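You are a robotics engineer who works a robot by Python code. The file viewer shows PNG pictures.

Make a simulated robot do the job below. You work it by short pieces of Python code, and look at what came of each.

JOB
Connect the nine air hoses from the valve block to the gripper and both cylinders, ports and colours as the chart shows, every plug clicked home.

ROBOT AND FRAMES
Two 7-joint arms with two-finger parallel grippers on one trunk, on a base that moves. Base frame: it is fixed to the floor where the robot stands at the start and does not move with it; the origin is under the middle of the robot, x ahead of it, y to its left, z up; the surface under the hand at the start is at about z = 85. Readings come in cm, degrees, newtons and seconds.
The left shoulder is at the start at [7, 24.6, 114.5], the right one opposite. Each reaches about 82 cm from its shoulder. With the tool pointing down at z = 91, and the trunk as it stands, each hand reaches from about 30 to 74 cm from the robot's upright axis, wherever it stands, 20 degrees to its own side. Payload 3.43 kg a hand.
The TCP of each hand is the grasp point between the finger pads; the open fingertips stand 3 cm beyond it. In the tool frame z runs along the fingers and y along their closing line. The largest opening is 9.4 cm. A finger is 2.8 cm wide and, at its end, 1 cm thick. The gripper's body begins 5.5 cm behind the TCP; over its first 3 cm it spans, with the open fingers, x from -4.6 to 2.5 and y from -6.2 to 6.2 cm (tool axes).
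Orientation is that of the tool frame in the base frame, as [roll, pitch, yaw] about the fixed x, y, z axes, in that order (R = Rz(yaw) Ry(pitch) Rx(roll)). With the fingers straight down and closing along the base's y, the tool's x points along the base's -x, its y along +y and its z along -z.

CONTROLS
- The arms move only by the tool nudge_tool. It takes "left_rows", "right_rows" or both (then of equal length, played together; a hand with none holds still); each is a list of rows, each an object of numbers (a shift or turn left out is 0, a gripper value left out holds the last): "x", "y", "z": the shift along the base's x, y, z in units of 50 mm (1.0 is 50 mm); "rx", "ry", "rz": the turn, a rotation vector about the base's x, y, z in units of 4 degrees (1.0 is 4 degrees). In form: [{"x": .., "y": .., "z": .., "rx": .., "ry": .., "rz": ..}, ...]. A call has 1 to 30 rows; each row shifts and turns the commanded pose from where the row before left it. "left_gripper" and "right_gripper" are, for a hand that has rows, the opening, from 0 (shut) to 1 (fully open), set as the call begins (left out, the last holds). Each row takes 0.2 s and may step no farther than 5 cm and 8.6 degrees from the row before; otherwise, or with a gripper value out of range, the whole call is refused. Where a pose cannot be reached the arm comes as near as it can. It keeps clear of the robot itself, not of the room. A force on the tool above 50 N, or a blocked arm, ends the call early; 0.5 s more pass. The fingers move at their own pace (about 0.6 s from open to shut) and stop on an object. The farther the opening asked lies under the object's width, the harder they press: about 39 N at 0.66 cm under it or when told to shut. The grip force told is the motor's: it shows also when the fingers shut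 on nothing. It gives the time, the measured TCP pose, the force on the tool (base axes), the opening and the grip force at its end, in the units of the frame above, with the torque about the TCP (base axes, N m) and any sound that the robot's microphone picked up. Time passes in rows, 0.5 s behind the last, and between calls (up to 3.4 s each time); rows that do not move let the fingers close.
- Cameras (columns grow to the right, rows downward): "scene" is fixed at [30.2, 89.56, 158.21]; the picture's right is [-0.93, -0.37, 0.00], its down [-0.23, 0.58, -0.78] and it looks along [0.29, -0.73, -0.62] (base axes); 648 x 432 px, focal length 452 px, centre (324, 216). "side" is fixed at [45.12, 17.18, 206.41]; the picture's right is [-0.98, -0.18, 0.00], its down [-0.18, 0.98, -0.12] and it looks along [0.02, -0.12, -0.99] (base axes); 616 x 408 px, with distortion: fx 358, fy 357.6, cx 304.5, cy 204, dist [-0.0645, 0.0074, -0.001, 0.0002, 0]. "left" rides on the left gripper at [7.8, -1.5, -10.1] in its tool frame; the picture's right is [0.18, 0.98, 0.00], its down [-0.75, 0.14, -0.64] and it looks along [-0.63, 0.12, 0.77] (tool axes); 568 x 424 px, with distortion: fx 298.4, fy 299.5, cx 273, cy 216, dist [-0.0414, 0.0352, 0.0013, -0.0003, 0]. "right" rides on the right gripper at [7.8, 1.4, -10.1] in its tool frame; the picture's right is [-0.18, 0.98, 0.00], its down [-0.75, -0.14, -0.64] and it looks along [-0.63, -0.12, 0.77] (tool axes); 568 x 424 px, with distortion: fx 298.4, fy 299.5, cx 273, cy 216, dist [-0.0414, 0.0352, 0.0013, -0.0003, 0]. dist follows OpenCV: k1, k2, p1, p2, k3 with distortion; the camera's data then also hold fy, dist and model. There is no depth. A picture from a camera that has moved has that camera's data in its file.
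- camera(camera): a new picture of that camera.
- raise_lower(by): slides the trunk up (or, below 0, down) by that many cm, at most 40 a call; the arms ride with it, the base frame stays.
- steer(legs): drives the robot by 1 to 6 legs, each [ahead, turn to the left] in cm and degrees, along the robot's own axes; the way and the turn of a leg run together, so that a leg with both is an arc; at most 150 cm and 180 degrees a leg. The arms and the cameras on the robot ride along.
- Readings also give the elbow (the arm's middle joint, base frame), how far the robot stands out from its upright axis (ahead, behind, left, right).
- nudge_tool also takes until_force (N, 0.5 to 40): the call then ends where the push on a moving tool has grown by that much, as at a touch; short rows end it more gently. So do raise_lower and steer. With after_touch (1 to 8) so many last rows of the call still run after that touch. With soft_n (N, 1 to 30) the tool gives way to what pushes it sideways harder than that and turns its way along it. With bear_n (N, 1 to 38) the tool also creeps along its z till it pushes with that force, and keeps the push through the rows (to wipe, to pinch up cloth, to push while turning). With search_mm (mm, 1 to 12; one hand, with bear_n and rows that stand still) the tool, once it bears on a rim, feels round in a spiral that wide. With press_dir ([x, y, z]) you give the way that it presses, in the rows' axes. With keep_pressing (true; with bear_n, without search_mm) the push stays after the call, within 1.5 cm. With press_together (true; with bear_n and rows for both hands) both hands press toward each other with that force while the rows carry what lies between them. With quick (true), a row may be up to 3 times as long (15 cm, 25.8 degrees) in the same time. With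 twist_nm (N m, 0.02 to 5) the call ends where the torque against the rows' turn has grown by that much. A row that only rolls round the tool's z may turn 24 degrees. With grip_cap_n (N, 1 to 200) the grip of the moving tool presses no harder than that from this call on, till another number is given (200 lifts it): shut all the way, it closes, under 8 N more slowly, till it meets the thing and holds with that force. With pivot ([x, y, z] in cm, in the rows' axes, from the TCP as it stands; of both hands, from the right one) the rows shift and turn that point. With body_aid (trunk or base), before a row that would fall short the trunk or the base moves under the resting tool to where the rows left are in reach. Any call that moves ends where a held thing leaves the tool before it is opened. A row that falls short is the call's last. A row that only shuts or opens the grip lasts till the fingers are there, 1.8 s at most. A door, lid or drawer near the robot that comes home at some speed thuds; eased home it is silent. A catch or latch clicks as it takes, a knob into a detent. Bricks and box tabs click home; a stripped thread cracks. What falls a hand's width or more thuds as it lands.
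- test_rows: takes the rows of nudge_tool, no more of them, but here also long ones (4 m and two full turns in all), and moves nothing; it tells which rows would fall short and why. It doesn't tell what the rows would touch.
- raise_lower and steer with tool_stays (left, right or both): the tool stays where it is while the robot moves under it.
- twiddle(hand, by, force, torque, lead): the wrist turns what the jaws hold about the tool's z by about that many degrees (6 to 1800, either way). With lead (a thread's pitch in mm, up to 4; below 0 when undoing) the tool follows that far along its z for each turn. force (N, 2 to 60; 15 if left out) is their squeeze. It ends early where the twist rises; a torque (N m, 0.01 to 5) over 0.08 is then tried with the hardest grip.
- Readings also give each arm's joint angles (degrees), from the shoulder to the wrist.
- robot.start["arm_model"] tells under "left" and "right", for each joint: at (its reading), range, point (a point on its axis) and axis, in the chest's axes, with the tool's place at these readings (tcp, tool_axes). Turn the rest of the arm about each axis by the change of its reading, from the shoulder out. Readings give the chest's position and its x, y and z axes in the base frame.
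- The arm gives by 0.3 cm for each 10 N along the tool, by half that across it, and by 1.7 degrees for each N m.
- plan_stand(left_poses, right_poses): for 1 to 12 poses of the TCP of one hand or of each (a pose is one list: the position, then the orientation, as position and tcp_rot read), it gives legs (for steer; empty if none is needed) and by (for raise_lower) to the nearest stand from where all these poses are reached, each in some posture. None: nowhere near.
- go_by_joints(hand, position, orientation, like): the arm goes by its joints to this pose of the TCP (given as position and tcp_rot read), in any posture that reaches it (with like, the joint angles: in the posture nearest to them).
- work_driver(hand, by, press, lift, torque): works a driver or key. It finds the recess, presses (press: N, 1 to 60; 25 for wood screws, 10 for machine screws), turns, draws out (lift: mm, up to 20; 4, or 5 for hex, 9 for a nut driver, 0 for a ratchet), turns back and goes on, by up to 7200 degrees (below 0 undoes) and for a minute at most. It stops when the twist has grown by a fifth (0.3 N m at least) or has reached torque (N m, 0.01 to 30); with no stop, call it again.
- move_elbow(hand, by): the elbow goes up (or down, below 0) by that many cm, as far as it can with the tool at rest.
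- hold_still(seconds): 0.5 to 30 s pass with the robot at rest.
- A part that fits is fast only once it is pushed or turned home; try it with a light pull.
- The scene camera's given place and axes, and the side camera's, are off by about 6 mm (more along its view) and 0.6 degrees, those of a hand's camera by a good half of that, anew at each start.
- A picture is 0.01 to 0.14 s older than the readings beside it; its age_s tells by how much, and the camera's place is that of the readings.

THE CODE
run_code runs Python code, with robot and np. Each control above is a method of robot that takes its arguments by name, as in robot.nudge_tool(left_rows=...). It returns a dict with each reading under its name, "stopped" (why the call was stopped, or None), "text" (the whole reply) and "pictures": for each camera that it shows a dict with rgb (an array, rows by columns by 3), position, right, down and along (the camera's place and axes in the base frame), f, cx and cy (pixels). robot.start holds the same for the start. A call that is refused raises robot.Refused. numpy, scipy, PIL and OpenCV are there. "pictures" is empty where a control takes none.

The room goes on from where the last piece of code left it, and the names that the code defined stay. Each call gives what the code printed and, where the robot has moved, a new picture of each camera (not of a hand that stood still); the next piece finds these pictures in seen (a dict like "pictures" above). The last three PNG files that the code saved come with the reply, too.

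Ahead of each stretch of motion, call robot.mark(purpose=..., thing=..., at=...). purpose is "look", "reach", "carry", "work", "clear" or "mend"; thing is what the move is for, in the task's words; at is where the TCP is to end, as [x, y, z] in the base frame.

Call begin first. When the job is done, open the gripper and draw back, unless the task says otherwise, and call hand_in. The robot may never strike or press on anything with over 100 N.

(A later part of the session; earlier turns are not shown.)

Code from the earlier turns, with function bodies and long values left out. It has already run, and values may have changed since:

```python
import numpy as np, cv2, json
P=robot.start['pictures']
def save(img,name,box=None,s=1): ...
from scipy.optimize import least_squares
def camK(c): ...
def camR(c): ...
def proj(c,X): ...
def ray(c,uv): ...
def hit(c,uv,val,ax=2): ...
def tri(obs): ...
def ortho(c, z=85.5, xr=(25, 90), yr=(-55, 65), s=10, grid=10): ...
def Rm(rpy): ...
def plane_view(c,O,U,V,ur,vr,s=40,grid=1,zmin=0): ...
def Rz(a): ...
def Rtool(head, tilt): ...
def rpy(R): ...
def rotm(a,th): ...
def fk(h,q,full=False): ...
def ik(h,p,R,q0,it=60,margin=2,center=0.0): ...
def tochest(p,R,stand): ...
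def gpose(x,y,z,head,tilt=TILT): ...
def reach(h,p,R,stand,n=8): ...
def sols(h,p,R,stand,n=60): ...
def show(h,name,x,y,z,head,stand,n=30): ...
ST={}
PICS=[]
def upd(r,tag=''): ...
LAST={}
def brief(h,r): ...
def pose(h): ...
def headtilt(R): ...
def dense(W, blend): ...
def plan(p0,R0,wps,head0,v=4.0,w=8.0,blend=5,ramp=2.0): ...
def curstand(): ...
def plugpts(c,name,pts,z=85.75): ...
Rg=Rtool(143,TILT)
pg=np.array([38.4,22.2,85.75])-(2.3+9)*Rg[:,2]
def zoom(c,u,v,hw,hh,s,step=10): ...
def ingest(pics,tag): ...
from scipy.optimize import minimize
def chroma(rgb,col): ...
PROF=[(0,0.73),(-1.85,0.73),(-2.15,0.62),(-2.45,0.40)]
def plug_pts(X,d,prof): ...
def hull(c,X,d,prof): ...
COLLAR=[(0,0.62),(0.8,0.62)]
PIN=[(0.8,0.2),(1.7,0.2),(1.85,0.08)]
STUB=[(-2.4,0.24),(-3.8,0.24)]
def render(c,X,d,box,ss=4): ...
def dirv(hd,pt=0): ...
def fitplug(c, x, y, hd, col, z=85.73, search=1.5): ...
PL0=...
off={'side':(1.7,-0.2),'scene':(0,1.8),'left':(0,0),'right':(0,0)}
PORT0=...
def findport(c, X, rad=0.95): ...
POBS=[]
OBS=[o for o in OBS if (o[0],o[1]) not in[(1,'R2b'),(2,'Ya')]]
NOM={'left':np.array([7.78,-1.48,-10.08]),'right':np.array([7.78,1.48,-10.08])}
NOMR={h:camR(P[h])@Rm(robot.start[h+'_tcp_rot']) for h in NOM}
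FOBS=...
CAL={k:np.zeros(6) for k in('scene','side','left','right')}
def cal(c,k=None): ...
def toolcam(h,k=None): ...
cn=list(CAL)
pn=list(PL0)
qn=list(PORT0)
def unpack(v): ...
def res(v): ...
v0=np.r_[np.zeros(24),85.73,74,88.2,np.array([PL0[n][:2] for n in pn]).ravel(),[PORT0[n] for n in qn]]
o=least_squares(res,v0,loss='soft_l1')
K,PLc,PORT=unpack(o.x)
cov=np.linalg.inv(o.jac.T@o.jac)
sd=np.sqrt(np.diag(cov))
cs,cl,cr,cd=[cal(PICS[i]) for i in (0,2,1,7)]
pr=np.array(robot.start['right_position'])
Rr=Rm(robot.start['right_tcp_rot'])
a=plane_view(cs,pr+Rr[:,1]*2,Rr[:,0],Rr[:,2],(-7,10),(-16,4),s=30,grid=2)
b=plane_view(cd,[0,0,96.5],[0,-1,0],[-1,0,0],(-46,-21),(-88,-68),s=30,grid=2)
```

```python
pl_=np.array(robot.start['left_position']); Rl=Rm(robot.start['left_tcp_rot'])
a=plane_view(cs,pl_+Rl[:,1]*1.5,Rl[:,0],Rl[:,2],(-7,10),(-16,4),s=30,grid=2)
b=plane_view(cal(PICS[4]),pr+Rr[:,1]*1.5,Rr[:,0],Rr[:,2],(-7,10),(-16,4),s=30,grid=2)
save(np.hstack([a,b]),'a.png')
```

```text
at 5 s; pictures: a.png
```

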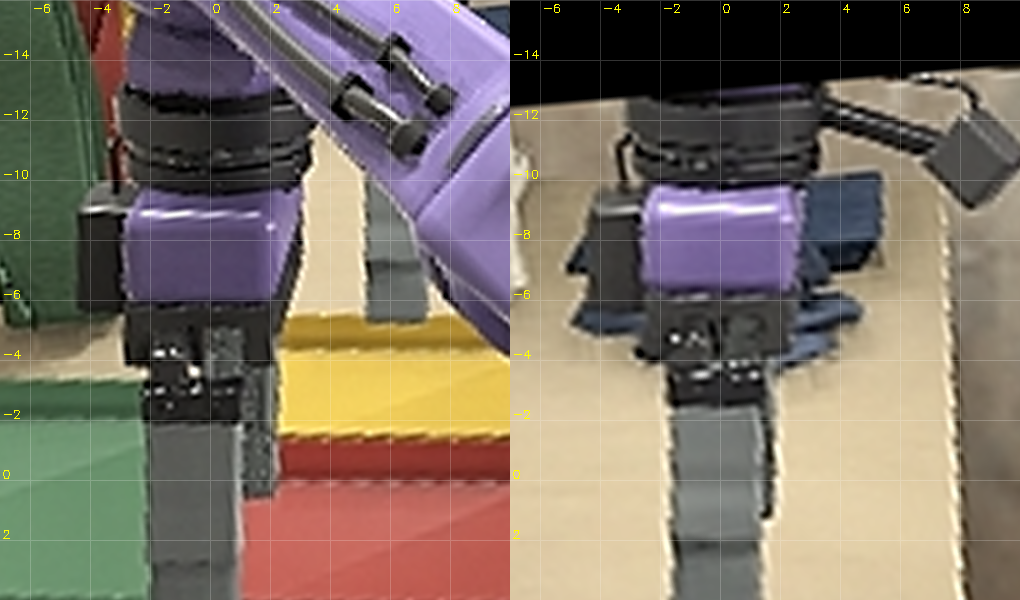

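```python
CMD={}; HEAD={'left':143.,'right':0.}
CMD['left']=(pg.copy(),Rg.copy())
GRIPF=9.4
def camtcp(c):
    # TCP pose from the hand camera's data
    h=c['name']; R=NOMR[h].T@camR(c); R=R.T
    return c['position']-R@NOM[h],R
def nudge(h,rows,tag='',grip=None,quiet=False,**kw):
    a={h+'_rows':rows}
    if grip is not None: a[h+'_gripper']=float(grip)/GRIPF
    r=upd(robot.nudge_tool(**a,**kw),tag)
    if not quiet: brief(h,r)
    return r
def move(h,wps,tag='',grip=None,v=4.0,w=8.0,blend=5,ramp=2.0,test=True,frm=None,quiet=False,**kw):
    p0,R0=frm if frm is not None else CMD[h]
    rows,Q=plan(p0,R0,wps,HEAD[h],v,w,blend,ramp)
    chunks=[rows] if len(rows)<=30 else [list(x) for x in np.array_split(np.array(rows,dtype=object),int(np.ceil(len(rows)/30)))]
    if test:
        big=rows
        if len(rows)>30:
            big=[]; k=int(np.ceil(len(rows)/30))
            for i in range(0,len(rows),k):
                g=rows[i:i+k]; Rr_=np.eye(3)
                for x in g: Rr_=cv2.Rodrigues(np.radians(4*np.array([x['rx'],x['ry'],x['rz']])))[0]@Rr_
                big.append(dict(zip(('x','y','z','rx','ry','rz'),[sum(x[a] for x in g) for a in 'xyz']+list(np.degrees(cv2.Rodrigues(Rr_)[0].ravel())/4))))
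        t=robot.test_rows(**{h+'_rows':big})['text']
        if 'every row is in reach' not in t: raise RuntimeError('NOT RUN: '+t)
    for ch in chunks:
        r=nudge(h,ch,tag,grip,quiet,**kw); grip=None
        if r['stopped']:
            CMD[h]=pose(h); hd=headtilt(CMD[h][1])[0]; HEAD[h]=hd+360*round((Q[-1][3]-hd)/360); return r
    CMD[h]=(Q[-1][:3].copy(),Rtool(Q[-1][3],Q[-1][4])); HEAD[h]=Q[-1][3]
    return r
X0=np.array([37.89,22.81,85.6]); hd=144.4
g=X0-2.0*dirv(hd)
robot.mark(purpose="reach",thing="plug of the first blue hose",at=[g[0],g[1],88.4])
r=move('left',[[g[0],g[1],91,hd,20],[g[0],g[1],88.9,hd,20]],'above1',grip=3.2,v=2.0,blend=2)
print(np.round(CMD['left'][0],2),np.round(camtcp(LAST['left'])[0],2))
r=nudge('left',[dict(z=-0.02)]*11,'touch1',until_force=2.5)
print(np.round(camtcp(LAST['left'])[0],2)); print(r['text'])
```

```text
t 6.8 l [39.54, 21.65, 88.85] [180.0, 20.2, -35.8] F [-0.5, 1.0, -0.4] w 3.21 g 0.2 q [112, 45, 53, 114, -44, -100, -125] | None ["left joints allow a turn about the tool's z of: [90.0, -300.0]"]
[39.52 21.65 88.9 ] [41.43 19.76 96.35]
t 9.0 l [39.56, 21.62, 88.25] [180.0, 20.1, -35.8] F [0.2, -0.2, -0.8] w 3.21 g 0.1 q [111, 45, 53, 114, -45, -99, -125] | stopped in row 9 (left hand): the force on the tool changed by as much as was asked; the commanded pose now lies on the row's line, as far along as the tool got ["left joints allow a turn about the tool's z of: [90.0, -300.0]", "stopped in row 9 (left hand): the force on the tool changed by as much as was asked; the commanded pose now lies on the row's line, as far along as the tool got"]
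[41.43 19.76 96.35]
clock: 9.0
left_position: [39.56, 21.62, 88.25]
left_tcp_rot: [180.0, 20.1, -35.8]
left_ft_force: [0.2, -0.2, -0.8]
left_moment: [0.03, 0.02, 0.01]
left_gripper_width: 3.21
left_grasp_force: 0.1
left_joint angles: [110.9, 44.6, 52.6, 113.6, -45.3, -98.6, -125.4]
left_elbow: [28.44, 43.15, 120.45]
right_position: [36.43, -21.73, 121.63]
right_tcp_rot: [180.0, 0.1, 180.0]
right_ft_force: [-0.2, 0.0, 0.0]
right_moment: [0.01, 0.04, 0.0]
right_gripper_width: 9.39
right_grasp_force: 0.1
right_joint angles: [169.7, 48.2, 46.1, 113.0, 0.4, -119.0, 87.9]
right_elbow: [12.62, -44.65, 134.29]
left joints allow a turn about the tool's z of: [90.0, -300.0]
trunk travel left (down, up): [-72.4, 11.6]
robot x, y, heading: [0.02, -0.3, -0.1]
stands out: [52.0, 27.2, 51.0, 52.7]
chest position: [-0.08, 0.11, 114.44]
chest axes: [[1.0, 0.0, -0.0001], [0.0, 1.0, 0.0], [0.0001, 0.0, 1.0]]
stopped in row 9 (left hand): the force on the tool changed by as much as was asked; the commanded pose now lies on the row's line, as far along as the tool got
at 9 s; pictures: scene, left, side
```

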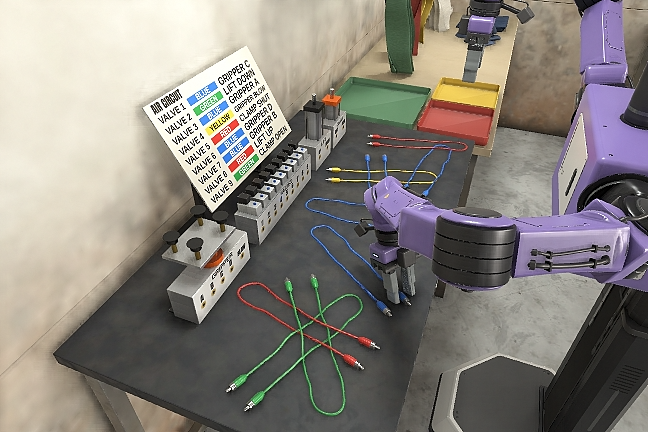

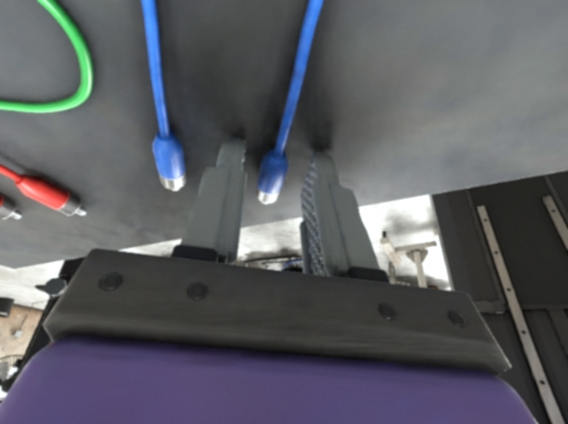

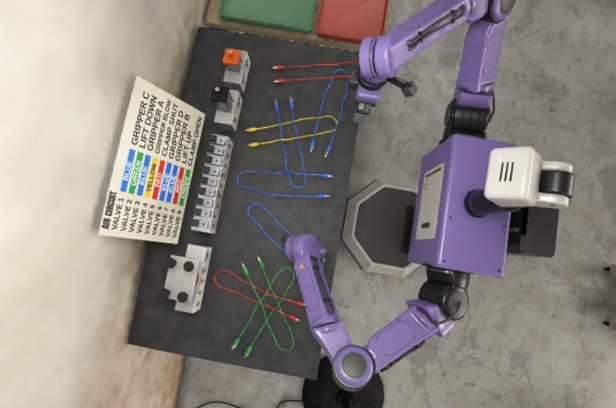

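```python
def snap(k,tag=''):
    r=robot.camera(camera=k); ingest({k:r['pictures'][k]},tag); return cal(LAST[k])
ingest({'left':seen['left']},'touch1'); c=cal(LAST['left'])
print(np.round(camtcp(LAST['left'])[0],2),headtilt(camtcp(LAST['left'])[1]))
for z in (85.6,85.73,85.85):
    print(z,fitplug(c,37.9,22.8,144,'blue',z=z,search=0.7),fitplug(cal(PICS[6]),37.9,22.8,144,'blue',z=z,search=0.7))
def overlay(c,X,d,s=6,hw=40,hh=45,marks=[]):
    uv=proj(c,X-d*0.3)[0]; x0,y0=int(uv[0]-hw),int(uv[1]-hh); im=zoom(c,uv[0],uv[1],hw,hh,s,0)
    for prof,colr in((PROF,(255,255,0)),(COLLAR,(255,0,255)),(PIN,(0,255,255))):
        cv2.polylines(im,[np.round((hull(c,X,d,prof)-[x0,y0])*s).astype(np.int32)],True,colr,1)
    for m in marks:
        q=np.round((proj(c,m)[0]-[x0,y0])*s).astype(int); cv2.drawMarker(im,tuple(int(a) for a in q),(0,255,0),cv2.MARKER_CROSS,10,1)
    return im
f=fitplug(c,37.9,22.8,144,'blue',z=85.73,search=0.7)
p,R=camtcp(LAST['left'])
f2=fitplug(c,41,26.9,144,'blue',z=85.73,search=0.7); print(f2)
save(np.hstack([overlay(c,f[0],dirv(f[1]),hw=55,marks=[p+R@[a,b,3] for a in(1.4,-1.4) for b in(1.6,-1.6)]),overlay(c,f2[0],dirv(f2[1]))]),'a.png')
```

```text
[39.48 21.46 88.26] (np.float64(144.42482819127443), np.float64(20.183452707213245))
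85.6 (array([37.97045738, 22.64825963, 85.6       ]), np.float64(144.42128479342165), 0.7877049446105957) (array([37.90909184, 22.81324474, 85.6       ]), np.float64(144.10450364935684), 0.9849900603294373)
85.73 (array([38.13299194, 22.5398077 , 85.73      ]), np.float64(144.51952365204997), 0.7761527895927429) (array([38.00718245, 22.75212178, 85.73      ]), np.float64(144.07839554627006), 0.976902425289154)
85.85 (array([38.31076086, 22.45046424, 85.85      ]), np.float64(144.26819376107662), 0.7664811015129089) (array([38.09818223, 22.68393629, 85.85      ]), np.float64(144.27925212965965), 0.9701159000396729)
(array([41.09116223, 26.69193396, 85.73      ]), np.float64(143.84163600320187), 0.8678564429283142)
at 9 s; pictures: a.png
```

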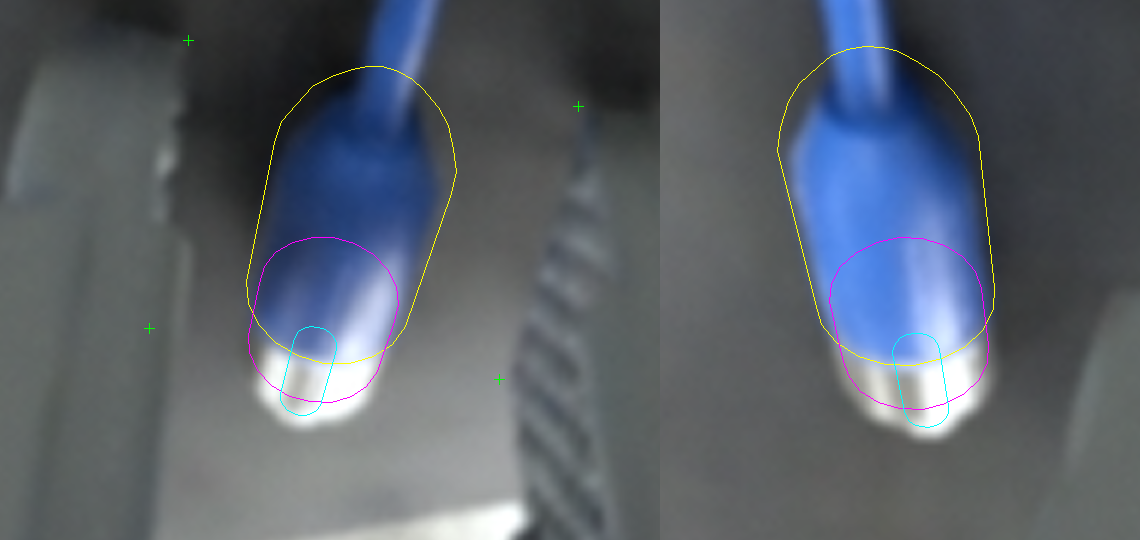

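```python
PROF=[(0,0.635),(-1.8,0.635),(-2.1,0.52),(-2.4,0.36)]; COLLAR=[(0,0.58),(0.95,0.58)]; PIN=[(0.95,0.19),(1.85,0.19),(1.98,0.08)]; STUB=[(-2.4,0.2),(-3.6,0.2)]
ZP=85.64
def chroma(rgb,col):
    a=rgb.astype(np.float32); r,g,b=a[...,0],a[...,1],a[...,2]
    if col=='blue': m=b-r
    elif col=='red': m=r-np.maximum(g,b)*0.5-np.minimum(g,b)*0.5-3*np.maximum(0,g-b-20)
    elif col=='green': m=g-np.maximum(r,b)
    else: m=np.minimum(r,g)-b
    m=m/(a.max(2)*0.5+70)
    return np.minimum(m,0.45)
ims=[]
for cc,x,y,hd in[(c,37.9,22.8,144),(c,41,26.9,144),(cal(PICS[6]),37.9,22.8,144),(cal(PICS[6]),41,26.9,144)]:
    f=fitplug(cc,x,y,hd,'blue',z=ZP,search=0.7); print(f); ims.append(overlay(cc,f[0],dirv(f[1]),hw=22,hh=38,s=6))
for cc in (c,cal(PICS[6])):
    f=fitplug(cc,41.1,36.1,175,'red',z=ZP,search=0.7); print(f)
ims.append(overlay(cc,f[0],dirv(f[1]),hw=32,hh=38,s=6))
save(np.hstack(ims),'a.png')
```

```text
(array([38.0300482 , 22.62891499, 85.64      ]), np.float64(143.91673486498024), 1.0132935047149658)
(array([41.01486234, 26.79146327, 85.64      ]), np.float64(144.22322356397362), 1.0516674518585205)
(array([37.97780723, 22.74571326, 85.64      ]), np.float64(144.58055776279926), 1.096496820449829)
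(array([41.012844 , 26.8800341, 85.64     ]), np.float64(145.35201986273523), 1.0904618501663208)
(array([41.09547495, 36.05751373, 85.64      ]), np.float64(177.9236510329655), 1.0603028535842896)
(array([41.25483585, 36.12334371, 85.64      ]), np.float64(178.755487633192), 1.1052037477493286)
at 9 s; pictures: a.png
```

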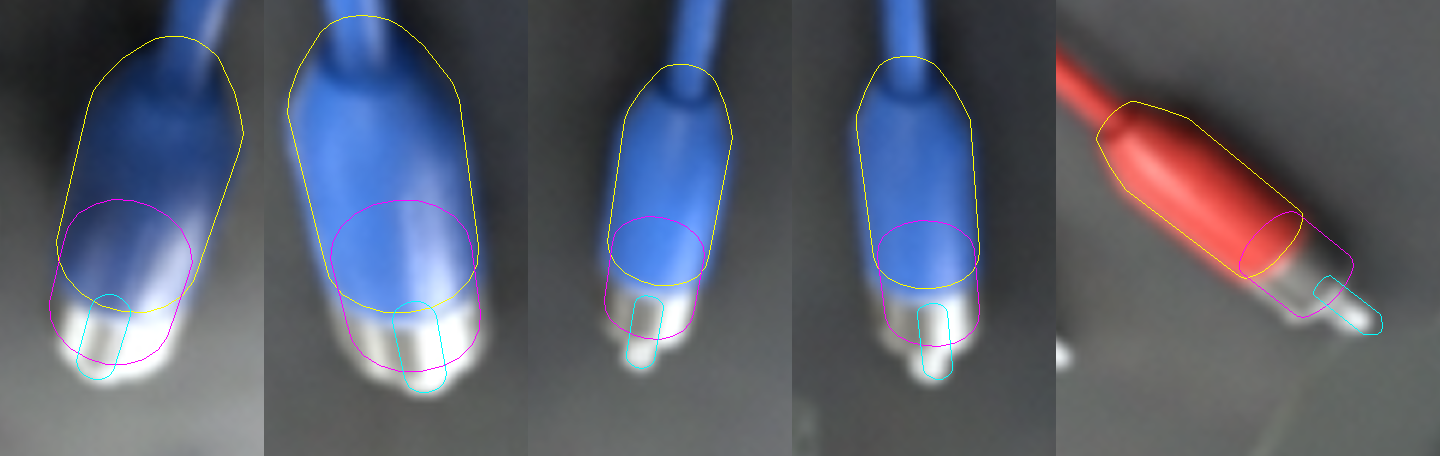

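```python
d=dirv(144.4)
r=nudge('left',[dict(x=d[0]*0.15/5,y=d[1]*0.15/5,z=0.09/5),{},{},{}],'grip1',grip=0)
CMD['left']=(np.array([39.52,21.6,88.27])+d*0.15+[0,0,0.09],Rtool(144.4,20)); HEAD['left']=144.4
cg=snap('left','grip1'); print(np.round(camtcp(LAST['left'])[0],2))
assert 1.0<ST['left_gripper_width']<1.6
y=PORT['V1'][1]
robot.mark(purpose="carry",thing="blue hose plug to valve 1",at=[71.5,y,90.95])
p=CMD['left'][0]
r=move('left',[[p[0]+0.5,p[1],93.5,140,20],[62,y,93,0,20],[69.4,y,90.95,0,20]],'preV1',blend=4)
c=snap('left','preV1'); print(np.round(camtcp(LAST['left'])[0],2),headtilt(camtcp(LAST['left'])[1]))
save(np.hstack([zoom(cg,272,180,45,60,6),zoom(c,272,190,45,60,6)]),'a.png')
print(proj(c,PORT['V1']))
```

```text
t 9.9 l [39.38, 21.72, 88.36] [180.0, 20.1, -35.8] F [-0.4, 0.3, -0.4] w 1.2 g 38.9 q [111, 45, 52, 114, -45, -99, -125] | None ["left joints allow a turn about the tool's z of: [90.0, -300.0]"]
[39.36 21.67 88.36]
Traceback (most recent call last):
  File "code20", line 10, in <module>
    r=move('left',[[p[0]+0.5,p[1],93.5,140,20],[62,y,93,0,20],[69.4,y,90.95,0,20]],'preV1',blend=4)
  File "code17", line 28, in move
    if 'every row is in reach' not in t: raise RuntimeError('NOT RUN: '+t)
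                                         ^^^^^^^^^^^^^^^^^^^^^^^^^^^^^^^^^
RuntimeError: NOT RUN: left hand would fall short: row 12, 13, 14, 15, 16, 17, 18, 19, 20, 21, 22 (row 12: joint 6, 7 at its end (1 is at the shoulder); short by 0.6 cm and 4.0 degrees; another posture of the arm reaches the last pose; with body_aid the robot looks for a place from which the rows are in reach)
at 10 s; pictures: scene, left, side
```

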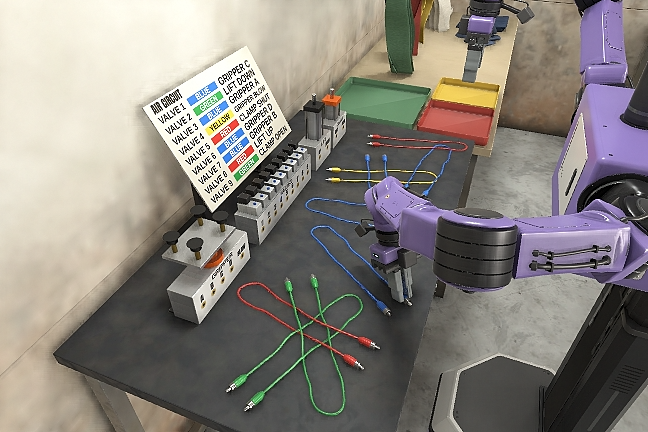

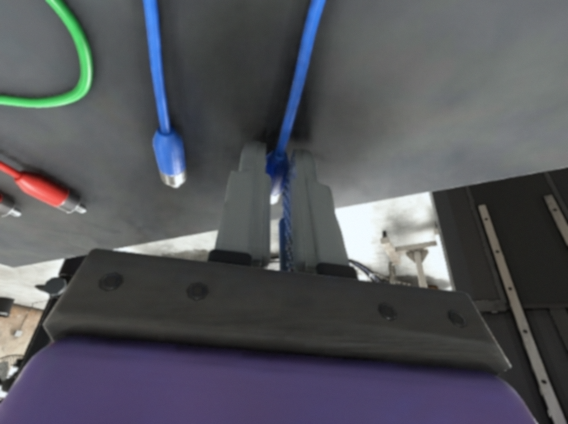

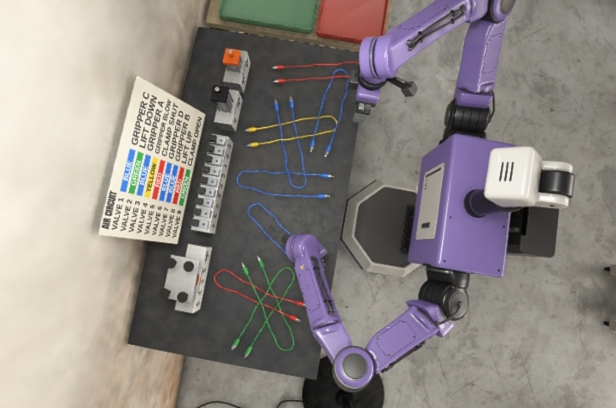

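```python
y=PORT['C'][1]
robot.mark(purpose="carry",thing="blue hose plug to gripper C",at=[71.5,y,90.95])
HEAD['left']=144.4-360
p=CMD['left'][0]
r=move('left',[[p[0]+1,p[1],97,-200,20],[61,y,97,-12,20],[65.5,y,91.6,0,20],[69.3,y,90.95,0,20]],'preC',blend=4,w=8.5,ramp=1.5)
c=snap('left','preC'); print(np.round(camtcp(LAST['left'])[0],2),headtilt(camtcp(LAST['left'])[1]))
save(np.hstack([zoom(cg,272,180,45,60,6),zoom(c,272,190,45,60,6)]),'a.png')
print(proj(c,PORT['C']))
```

```text
t 16.4 l [69.36, 34.2, 90.83] [179.9, 20.0, 179.9] F [0.2, -0.1, 0.2] w 1.2 g 39.0 q [115, 23, 18, 60, -21, -46, 18] | None ["left joints allow a turn about the tool's z of: [210.0, -190.0]"]
[69.36 34.3  90.82] (np.float64(0.22954541682097745), np.float64(19.966090641952395))
[[261.49130182 212.82139892]]
at 16 s; pictures: scene, left, side, a.png
```

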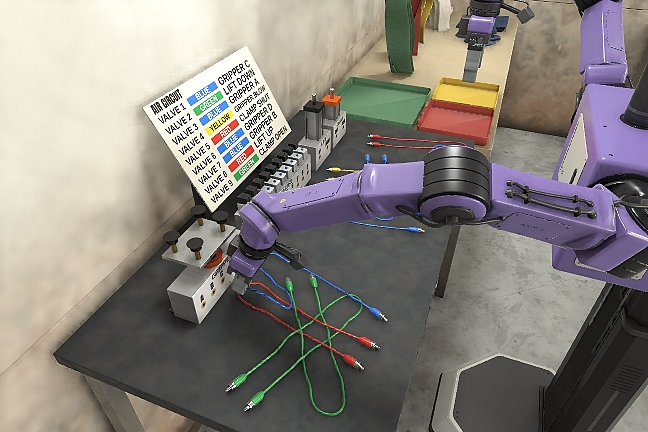

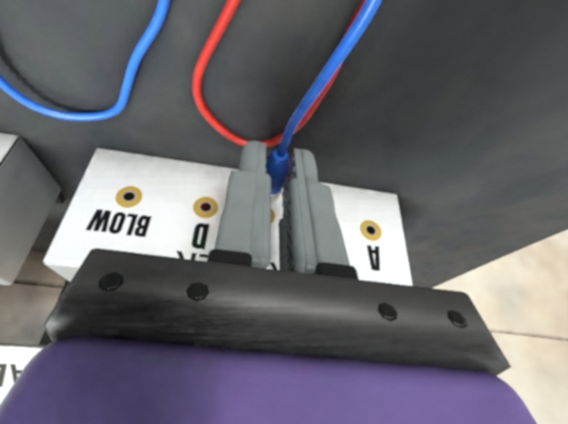

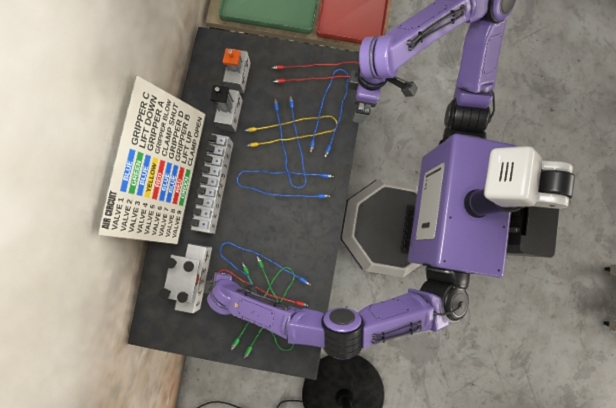

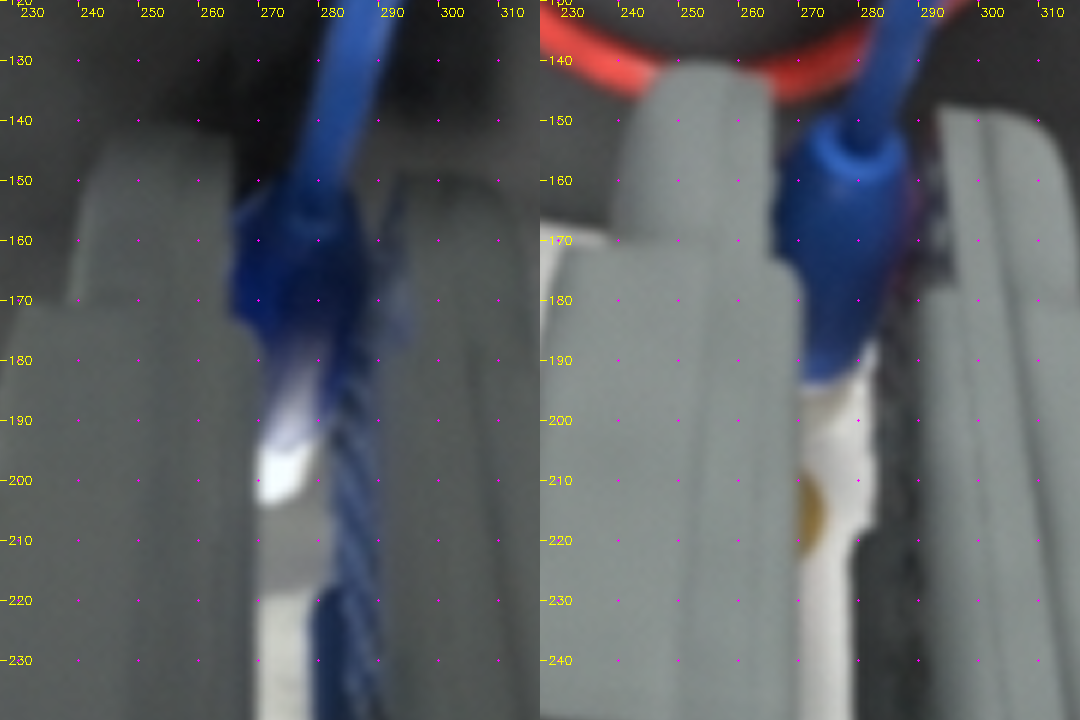

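```python
def findport(c,X,rad=0.85):
    X=np.array(X,float); s=25; n=int(2.4*s); g=(np.arange(n)/s-1.2); U,V=np.meshgrid(g,g); rr=np.hypot(U,V)
    for it in range(4):
        im=plane_view(c,X,[0,-1,0],[0,0,-1],(-1.2,1.2),(-1.2,1.2),s=s,grid=0).astype(np.float32)[:n,:n]
        b=im[...,2]; ring=(rr>rad-0.1)&(rr<rad+0.1)&(V>-0.4); bg=np.median(b[ring])
        w=np.clip((bg-b)/max(bg,1)-0.15,0,0.25)/0.25*(rr<rad)
        if w.sum()<20 or bg<70: return None
        X=X+np.array([0,-(w*U).sum()/w.sum(),-(w*V).sum()/w.sum()])
    yel=((im[...,0]-im[...,2])>25)&(rr<0.7)
    clean=float((np.abs(b[ring]-bg)<0.15*bg).mean())
    return proj(c,X)[0],X,w.sum()/s/s,clean,yel.sum()/s/s
iC=len(PICS)-1; iT=[i for i,x in enumerate(PICS) if x['tag']=='touch1'][-1]
for n in('A','D','BLOW'):
    o=findport(cal(PICS[iC]),PORT[n]); print(n,np.round(o[1],2),np.round(o[2:],2),np.round(PORT[n],2)); POBS.append((iC,n,o[0]))
def BA():
    global PORT,PLc
    hp=sorted(set(o[0] for o in OBS+POBS if PICS[o[0]]['name'] in NOM)); nb=24+3+2*len(pn)+len(qn)
    def res(v):
        K,pl,po=unpack(v); cs={}
        for i in set([o[0] for o in OBS+POBS]):
            k=K[PICS[i]['name']].copy()
            if i in hp: k+=v[nb+6*hp.index(i):nb+6*hp.index(i)+6]
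            cs[i]=cal(PICS[i],k)
        r=[]
        for i,n,uv in OBS: r+=list((proj(cs[i],pl[n])[0]-uv)/0.8)
        for i,n,uv in POBS: r+=list((proj(cs[i],po[n])[0]-uv)/0.4)
        for h,X,uv in FOBS: r+=list((proj(toolcam(h,K[h]),X)[0]-uv)/1.2)
        for k in cn: r+=list(K[k]/(np.array([.25,.25,.3,.3,.3,.3]) if k in NOM else np.array([.6,.6,1,.6,.6,.6])))
        r+=list(v[nb:]/np.tile([.05,.05,.05,.07,.07,.07],len(hp))); r.append((v[24]-85.67)/0.05)
        return np.array(r)
    v0=np.r_[np.concatenate([CAL[k] for k in cn]),85.66,PORT['A'][0],PORT['A'][2],np.array([PLc[n][:2] for n in pn]).ravel(),[PORT[n][1] for n in qn],np.zeros(6*len(hp))]
    o=least_squares(res,v0,loss='soft_l1'); K,PLc,PORT=unpack(o.x); sd=np.sqrt(np.diag(np.linalg.inv(o.jac.T@o.jac)))
    print('rms',np.sqrt((res(o.x)**2).mean()))
    for i,k in enumerate(cn): print(k,np.round(K[k],2),np.round(sd[6*i:6*i+6],2)); CAL[k]=K[k].copy()
    print(np.round(o.x[24:27],2),np.round(sd[24:27],2)); print({n:round(float(PORT[n][1]),2) for n in qn})
    return {i:o.x[nb+6*j:nb+6*j+6] for j,i in enumerate(hp)}
nu=BA(); print(np.round(nu[iC],2))
c=cal(PICS[iC])
save(plane_view(c,[PORT['A'][0],0,0],[0,-1,0],[0,0,-1],(-45,-22),(-91,-84),s=50,grid=1),'a.png')
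```

```text
A [74.39 41.43 88.37] [1.69 0.88 1.34] [74.39 41.43 88.24]
D [74.39 30.84 88.37] [1.67 0.67 1.42] [74.39 30.64 88.24]
BLOW [74.39 26.31 88.36] [1.71 0.9  1.28] [74.39 26.1  88.24]
rms 0.36618530317757386
scene [ 0.34 -0.31  1.09 -0.37  0.04  0.19] [0.31 0.27 0.27 0.13 0.15 0.16]
side [ 0.16  0.02  0.23  0.4  -0.52 -0.19] [0.6  0.54 0.33 0.24 0.28 0.14]
left [-0.08 -0.04 -0.19  0.34 -0.09 -0.15] [0.06 0.06 0.08 0.14 0.12 0.08]
right [-0.06 -0.27  0.48  0.4  -0.29 -0.31] [0.06 0.07 0.1  0.15 0.14 0.1 ]
[85.65 74.57 88.29] [0.05 0.1  0.08]
{'A': 41.49, 'B': 37.91, 'C': 34.33, 'D': 30.74, 'BLOW': 26.16, 'V1': 16.15, 'V2': 12.77, 'V3': 9.36, 'V4': 5.94, 'V5': 2.57, 'V6': -0.84, 'V7': -4.23, 'V8': -7.6, 'V9': -11.0, 'UP': -20.18, 'DOWN': -26.5, 'SHUT': -34.49, 'OPEN': -40.91}
[-0.01 -0.01 -0.01 -0.    0.01 -0.  ]
at 16 s; pictures: a.png
```

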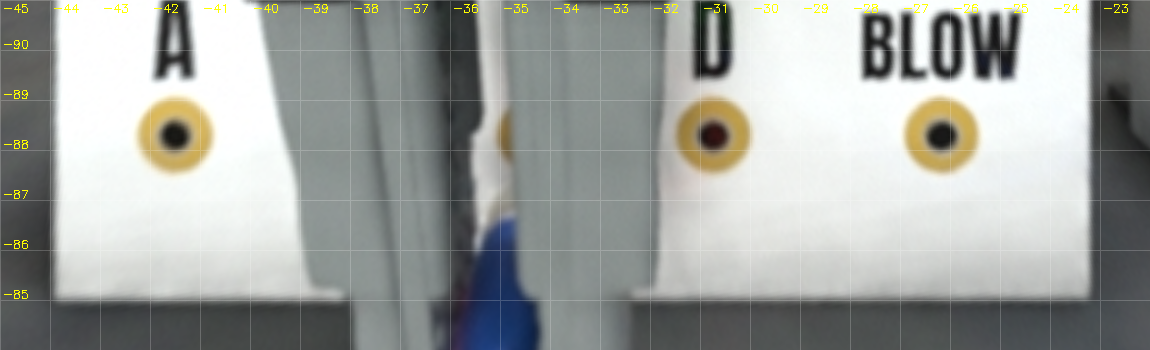

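```python
robot.mark(purpose="work",thing="blue hose plug into gripper C",at=[71.75,34.33,90.99])
rows=[dict(x=0.5/5,y=0.08/5,z=0.16/5),dict(x=0.4/5),dict(x=0.25/5)]+[dict(x=0.15/5)]*12
r=nudge('left',rows,'insC',until_force=7)
print(ST['left_moment'])
c=snap('left','insC'); print(np.round(camtcp(LAST['left'])[0],2),headtilt(camtcp(LAST['left'])[1]))
save(zoom(c,272,190,45,50,6),'a.png')
```

```text
t 19.3 l [71.17, 34.43, 91.11] [179.9, 19.8, -180.0] F [-0.9, 1.5, -0.6] w 1.2 g 38.9 q [111, 21, 21, 52, -18, -51, 17] | stopped in row 12 (left hand): the force on the tool changed by as much as was asked; the commanded pose now lies on the row's line, as far along as the tool got ["left joints allow a turn about the tool's z of: [200.0, -180.0]", "stopped in row 12 (left hand): the force on the tool changed by as much as was asked; the commanded pose now lies on the row's line, as far along as the tool got"]
[0.06, 0.04, 0.0]
[71.08 34.38 90.92] (np.float64(0.12954797811004573), np.float64(19.938669469171362))
at 19 s; pictures: scene, left, side, a.png
```

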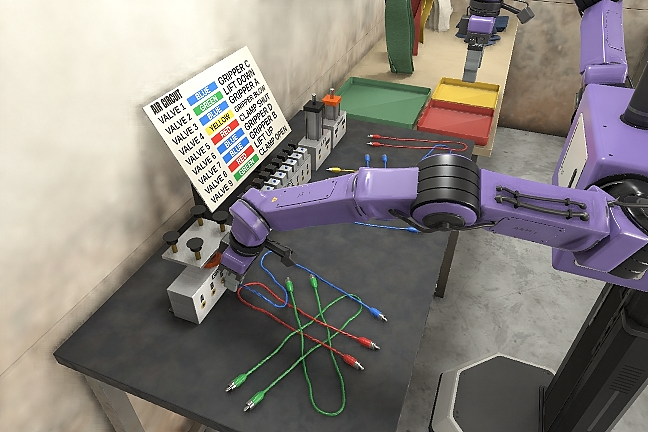

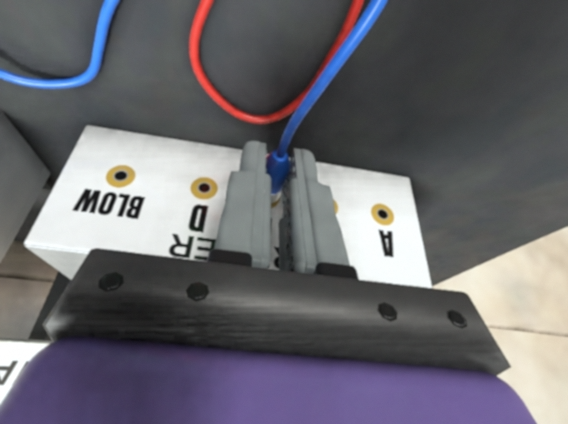

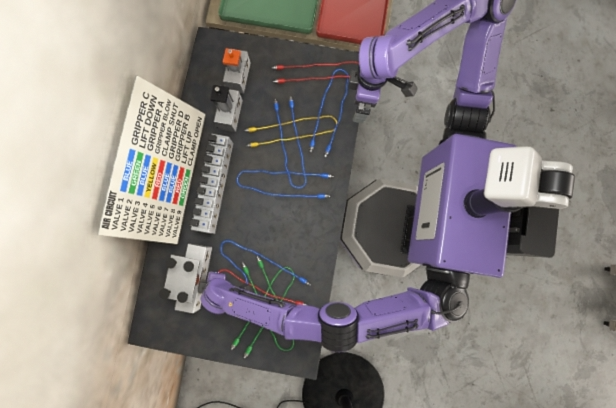

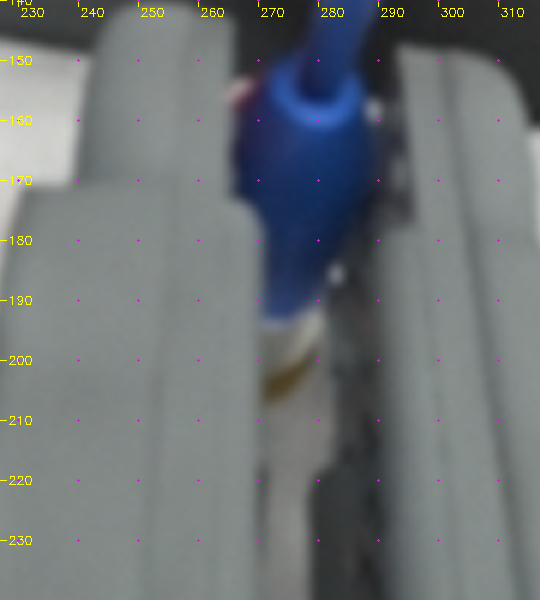

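```python
iG=[i for i,x in enumerate(PICS) if x['tag']=='grip1'][-1]; cg=cal(PICS[iG]); pG,RG=camtcp(PICS[iG]); d=dirv(144.4); n_=np.array([-d[1],d[0],0])
for uv,z,nm in[((273.3,204),86.26,'collar front top'),((274,195.5),86.33,'body front top'),((279.3,154),85.66,'rear centre')]:
    X=hit(cg,uv,z)[0]-pG; print(nm,round(X@d,2),round(X@n_,2))
for n in('A','D','BLOW'):
    o=findport(c,PORT[n]); print(n,np.round(o[1],2),np.round(o[2:],2),np.round(PORT[n],2)); POBS.append((len(PICS)-1,n,o[0]))
print(proj(c,PORT['C']),proj(c,PORT['C']+[0,0,0.74]))
for uv,z,nm in[((273,202.5),88.89,'collar front top'),((274,193.5),88.96,'body front top'),((280,156.5),88.29,'rear centre')]:
    print(nm,np.round(hit(c,uv,z)[0],2))
cs=snap('scene'); uv=proj(cs,[72.5,34.3,88.3])[0]
im=zoom(cs,uv[0],uv[1],25,22,14,0)
save(np.hstack([im,cv2.resize(zoom(c,275,195,20,22,14,5),(560,616))]),'a.png')
```

```text
collar front top 3.17 0.33
body front top 2.21 0.21
rear centre -0.31 -0.03
A [74.57 41.54 88.17] [1.74 0.84 1.33] [74.57 41.49 88.29]
D [74.57 30.73 88.17] [1.75 0.83 1.38] [74.57 30.74 88.29]
BLOW [74.57 26.13 88.17] [1.76 0.83 1.25] [74.57 26.16 88.29]
[[266.19946779 198.47187034]] [[265.29085099 209.38776492]]
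collar front top [73.97 34.67 88.89]
body front top [72.99 34.55 88.96]
rear centre [70.84 34.42 88.29]
at 20 s; pictures: a.png
```

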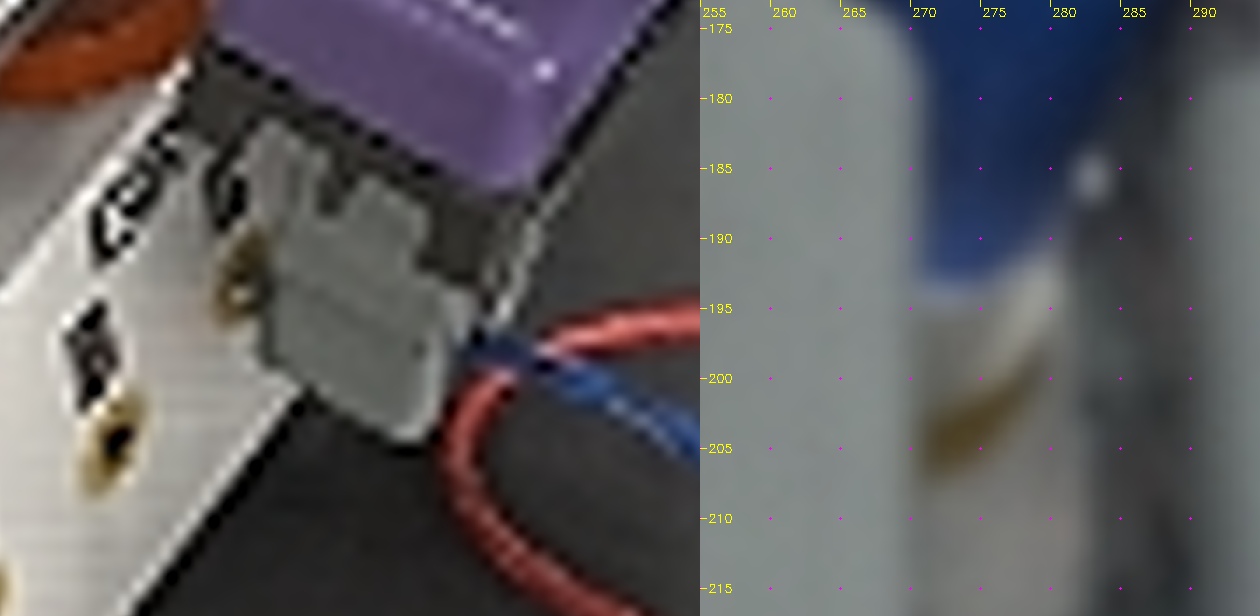

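```python
r=nudge('left',[dict(x=0.12/5)]*9,'insC2',until_force=20)
print(ST['left_moment'])
c=snap('left','insC2'); print(np.round(camtcp(LAST['left'])[0],2),headtilt(camtcp(LAST['left'])[1]))
save(zoom(c,272,180,30,35,8),'a.png')
```

```text
t 21.8 l [71.7, 34.43, 91.15] [180.0, 19.0, 179.8] F [-15.1, 0.3, -1.2] w 1.2 g 39.3 q [108, 20, 22, 46, -16, -55, 16] | None ["left joints allow a turn about the tool's z of: [200.0, -180.0]", 'heard: snap']
[-0.03, 0.41, 0.0]
[71.7  34.39 90.94] (np.float64(-0.01895069293825994), np.float64(19.08185908910527))
at 22 s; pictures: scene, left, side, a.png
```

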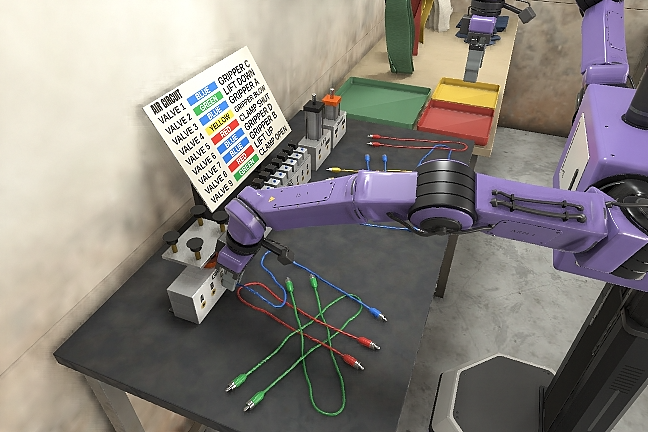

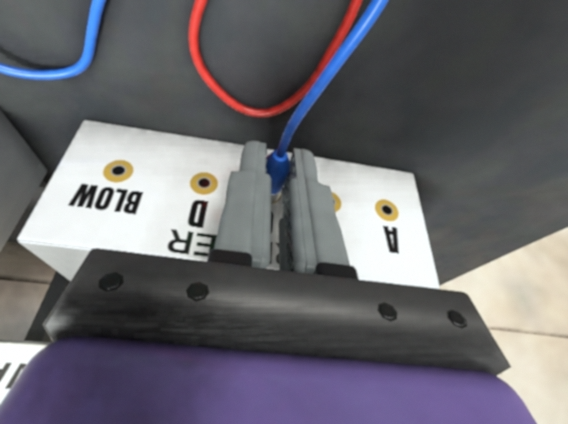

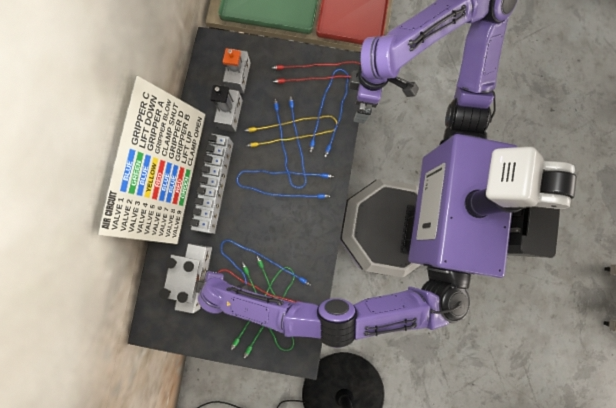

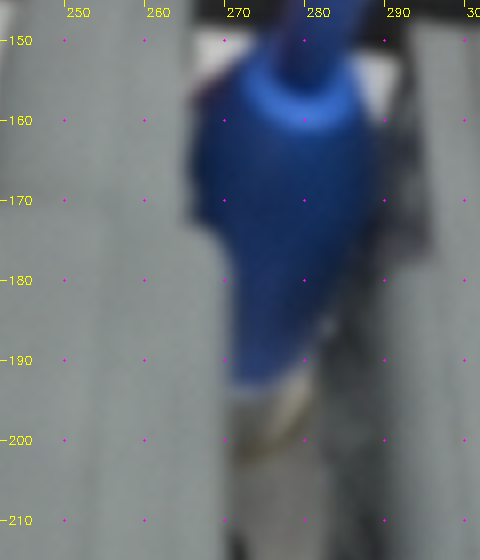

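```python
robot.mark(purpose="work",thing="light pull on the plug in gripper C",at=[71.5,34.35,91.0])
r=nudge('left',[dict(x=-0.35/5),dict(x=-0.25/5),dict(x=-0.1/5),{},{},{}],'pullC')
print(r['text'].split('\n')[3:5])
cd=snap('side'); cs=snap('scene')
f=fitplug(cd,41,27,150,'blue',z=ZP,search=3); print(f)
f=fitplug(cs,41,27,150,'blue',z=ZP,search=3); print(f)
```

```text
t 23.1 l [71.67, 34.43, 91.11] [179.9, 19.7, 180.0] F [0.3, -0.3, -2.7] w 1.2 g 38.4 q [110, 21, 22, 49, -18, -52, 16] | None ["left joints allow a turn about the tool's z of: [200.0, -180.0]"]
['left_ft_force: [0.3, -0.3, -2.7]', 'left_mean force: [-0.97, 0.17, -1.94]']
(array([41.88588816, 28.89091504, 85.64      ]), np.float64(159.59363274689787), 1.5267672538757324)
(array([41.63935819, 28.7976545 , 85.64      ]), np.float64(162.78595469246696), 1.290653944015503)
at 23 s; pictures: scene, side
```

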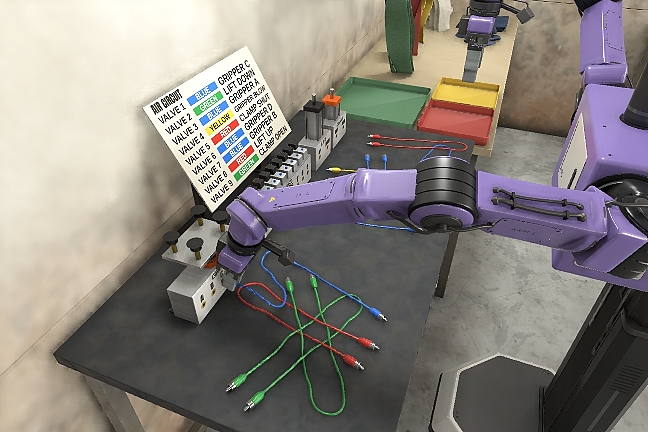

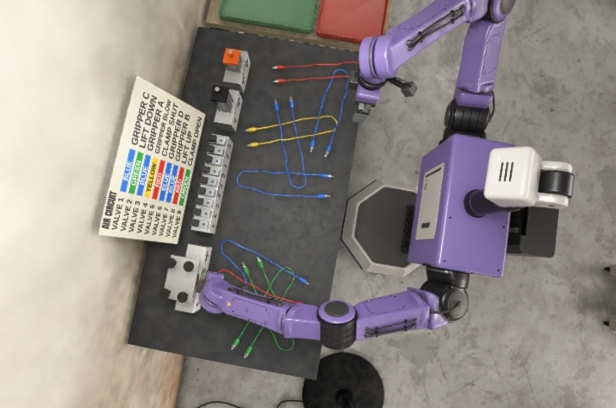

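```python
r=nudge('left',[dict(x=-0.12/5),dict(x=-0.1/5),{},{},{},{}],'pullC2')
print(r['text'].split('\n')[3:6])
```

```text
t 24.4 l [71.63, 34.45, 91.13] [-180.0, 20.1, 180.0] F [4.6, -0.7, -2.9] w 1.2 g 38.9 q [110, 21, 21, 50, -18, -51, 16] | None ["left joints allow a turn about the tool's z of: [200.0, -180.0]"]
['left_ft_force: [4.6, -0.7, -2.9]', 'left_mean force: [4.02, -0.09, -2.44]', 'left_moment: [0.0, 0.02, -0.02]']
at 24 s; pictures: scene, side
```

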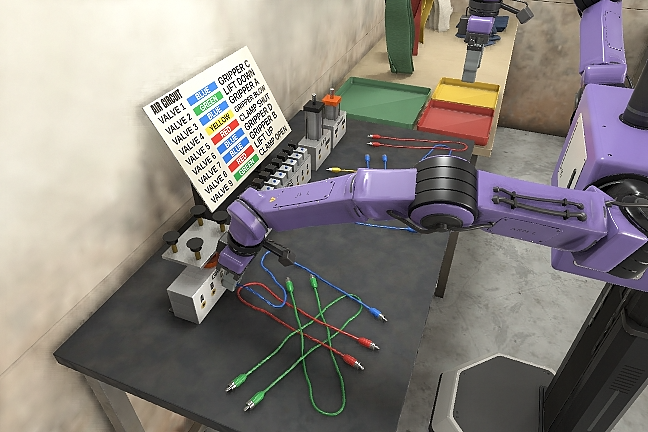

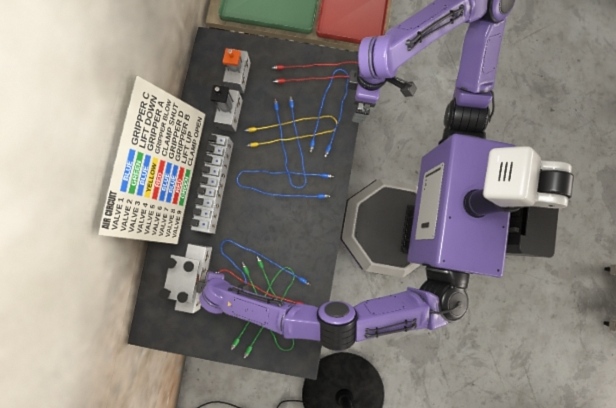

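```python
c=snap('left','seatC'); pc,Rc=camtcp(LAST['left'])
for n in('A','D','BLOW'):
    o=findport(c,PORT[n]); print(n,np.round(o[1]-PORT[n],2)); POBS.append((len(PICS)-1,n,o[0]))
print(np.round(pc,2))
GU=1.74; GZ={'left':88.36,'right':88.36}
def grasp_pt(h,X0,hd): g=np.array(X0,float)-GU*dirv(hd); g[2]=GZ[h]; return g
def pre_wp(h,X0,hd,back=6): return list(grasp_pt(h,X0,hd)-back*Rtool(hd,20)[:,2])+[hd,20]
def release(h,thing):
    p,R=pose(h); CMD[h]=(p,R)
    robot.mark(purpose="clear",thing=thing,at=(p+[-2,0,4]).tolist())
    F=np.array(ST[h+'_ft_force'])
    r=nudge(h,[{},{}],'release',grip=2.1,quiet=True)
    CMD[h]=pose(h); return CMD[h][0]
def seeplug(h,X0,hd,col,search=1.5,tag='pre'):
    c=snap(h,tag); f=fitplug(c,X0[0],X0[1],hd,col,z=ZP,search=search)
    print('fit',np.round(f[0],2),round(f[1],1),round(f[2],2),'tcp',np.round(camtcp(LAST[h])[0],2),'cmd',np.round(CMD[h][0],2))
    d=dirv(f[1]); n_=np.array([-d[1],d[0],0]); g=grasp_pt(h,f[0],f[1])
    mk=[[*(g+d*a+n_*b)[:2],85.0] for a in(-0.3,2.3) for b in(-2.6,-1.6,1.6,2.6)]
    save(overlay(c,f[0],d,s=4,hw=60,hh=45,marks=mk),'a.png')
    return f
p=release('left','blue hose plug in gripper C')
X0=np.array([41.7,28.85,ZP]); hd=161-360
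robot.mark(purpose="reach",thing="second plug of the first blue hose",at=grasp_pt('left',X0,hd).tolist())
HEAD['left']=0
r=move('left',[[p[0]-1.2,p[1],p[2]+3.8,0,20],[64,p[1]-1,98,-15,20],pre_wp('left',X0,hd)],'pre2',blend=3,w=8.5,ramp=1.5)
f=seeplug('left',X0,hd,'blue')
```

```text
A [ 0.   -0.11  0.03]
D [ 0.   -0.14  0.03]
BLOW [ 0.   -0.14  0.03]
[71.61 34.25 91.02]
t 31.3 l [45.22, 27.76, 93.91] [179.9, 19.7, -19.1] F [-0.2, 0.0, -0.4] w 2.12 g 0.0 q [118, 50, 51, 101, -33, -108, -123] | None ["left joints allow a turn about the tool's z of: [90.0, -330.0]"]
fit [41.71 28.83 85.64] -202.6 1.08 tcp [45.04 27.68 93.87] cmd [45.29 27.62 94.  ]
at 31 s; pictures: scene, left, side, a.png
```

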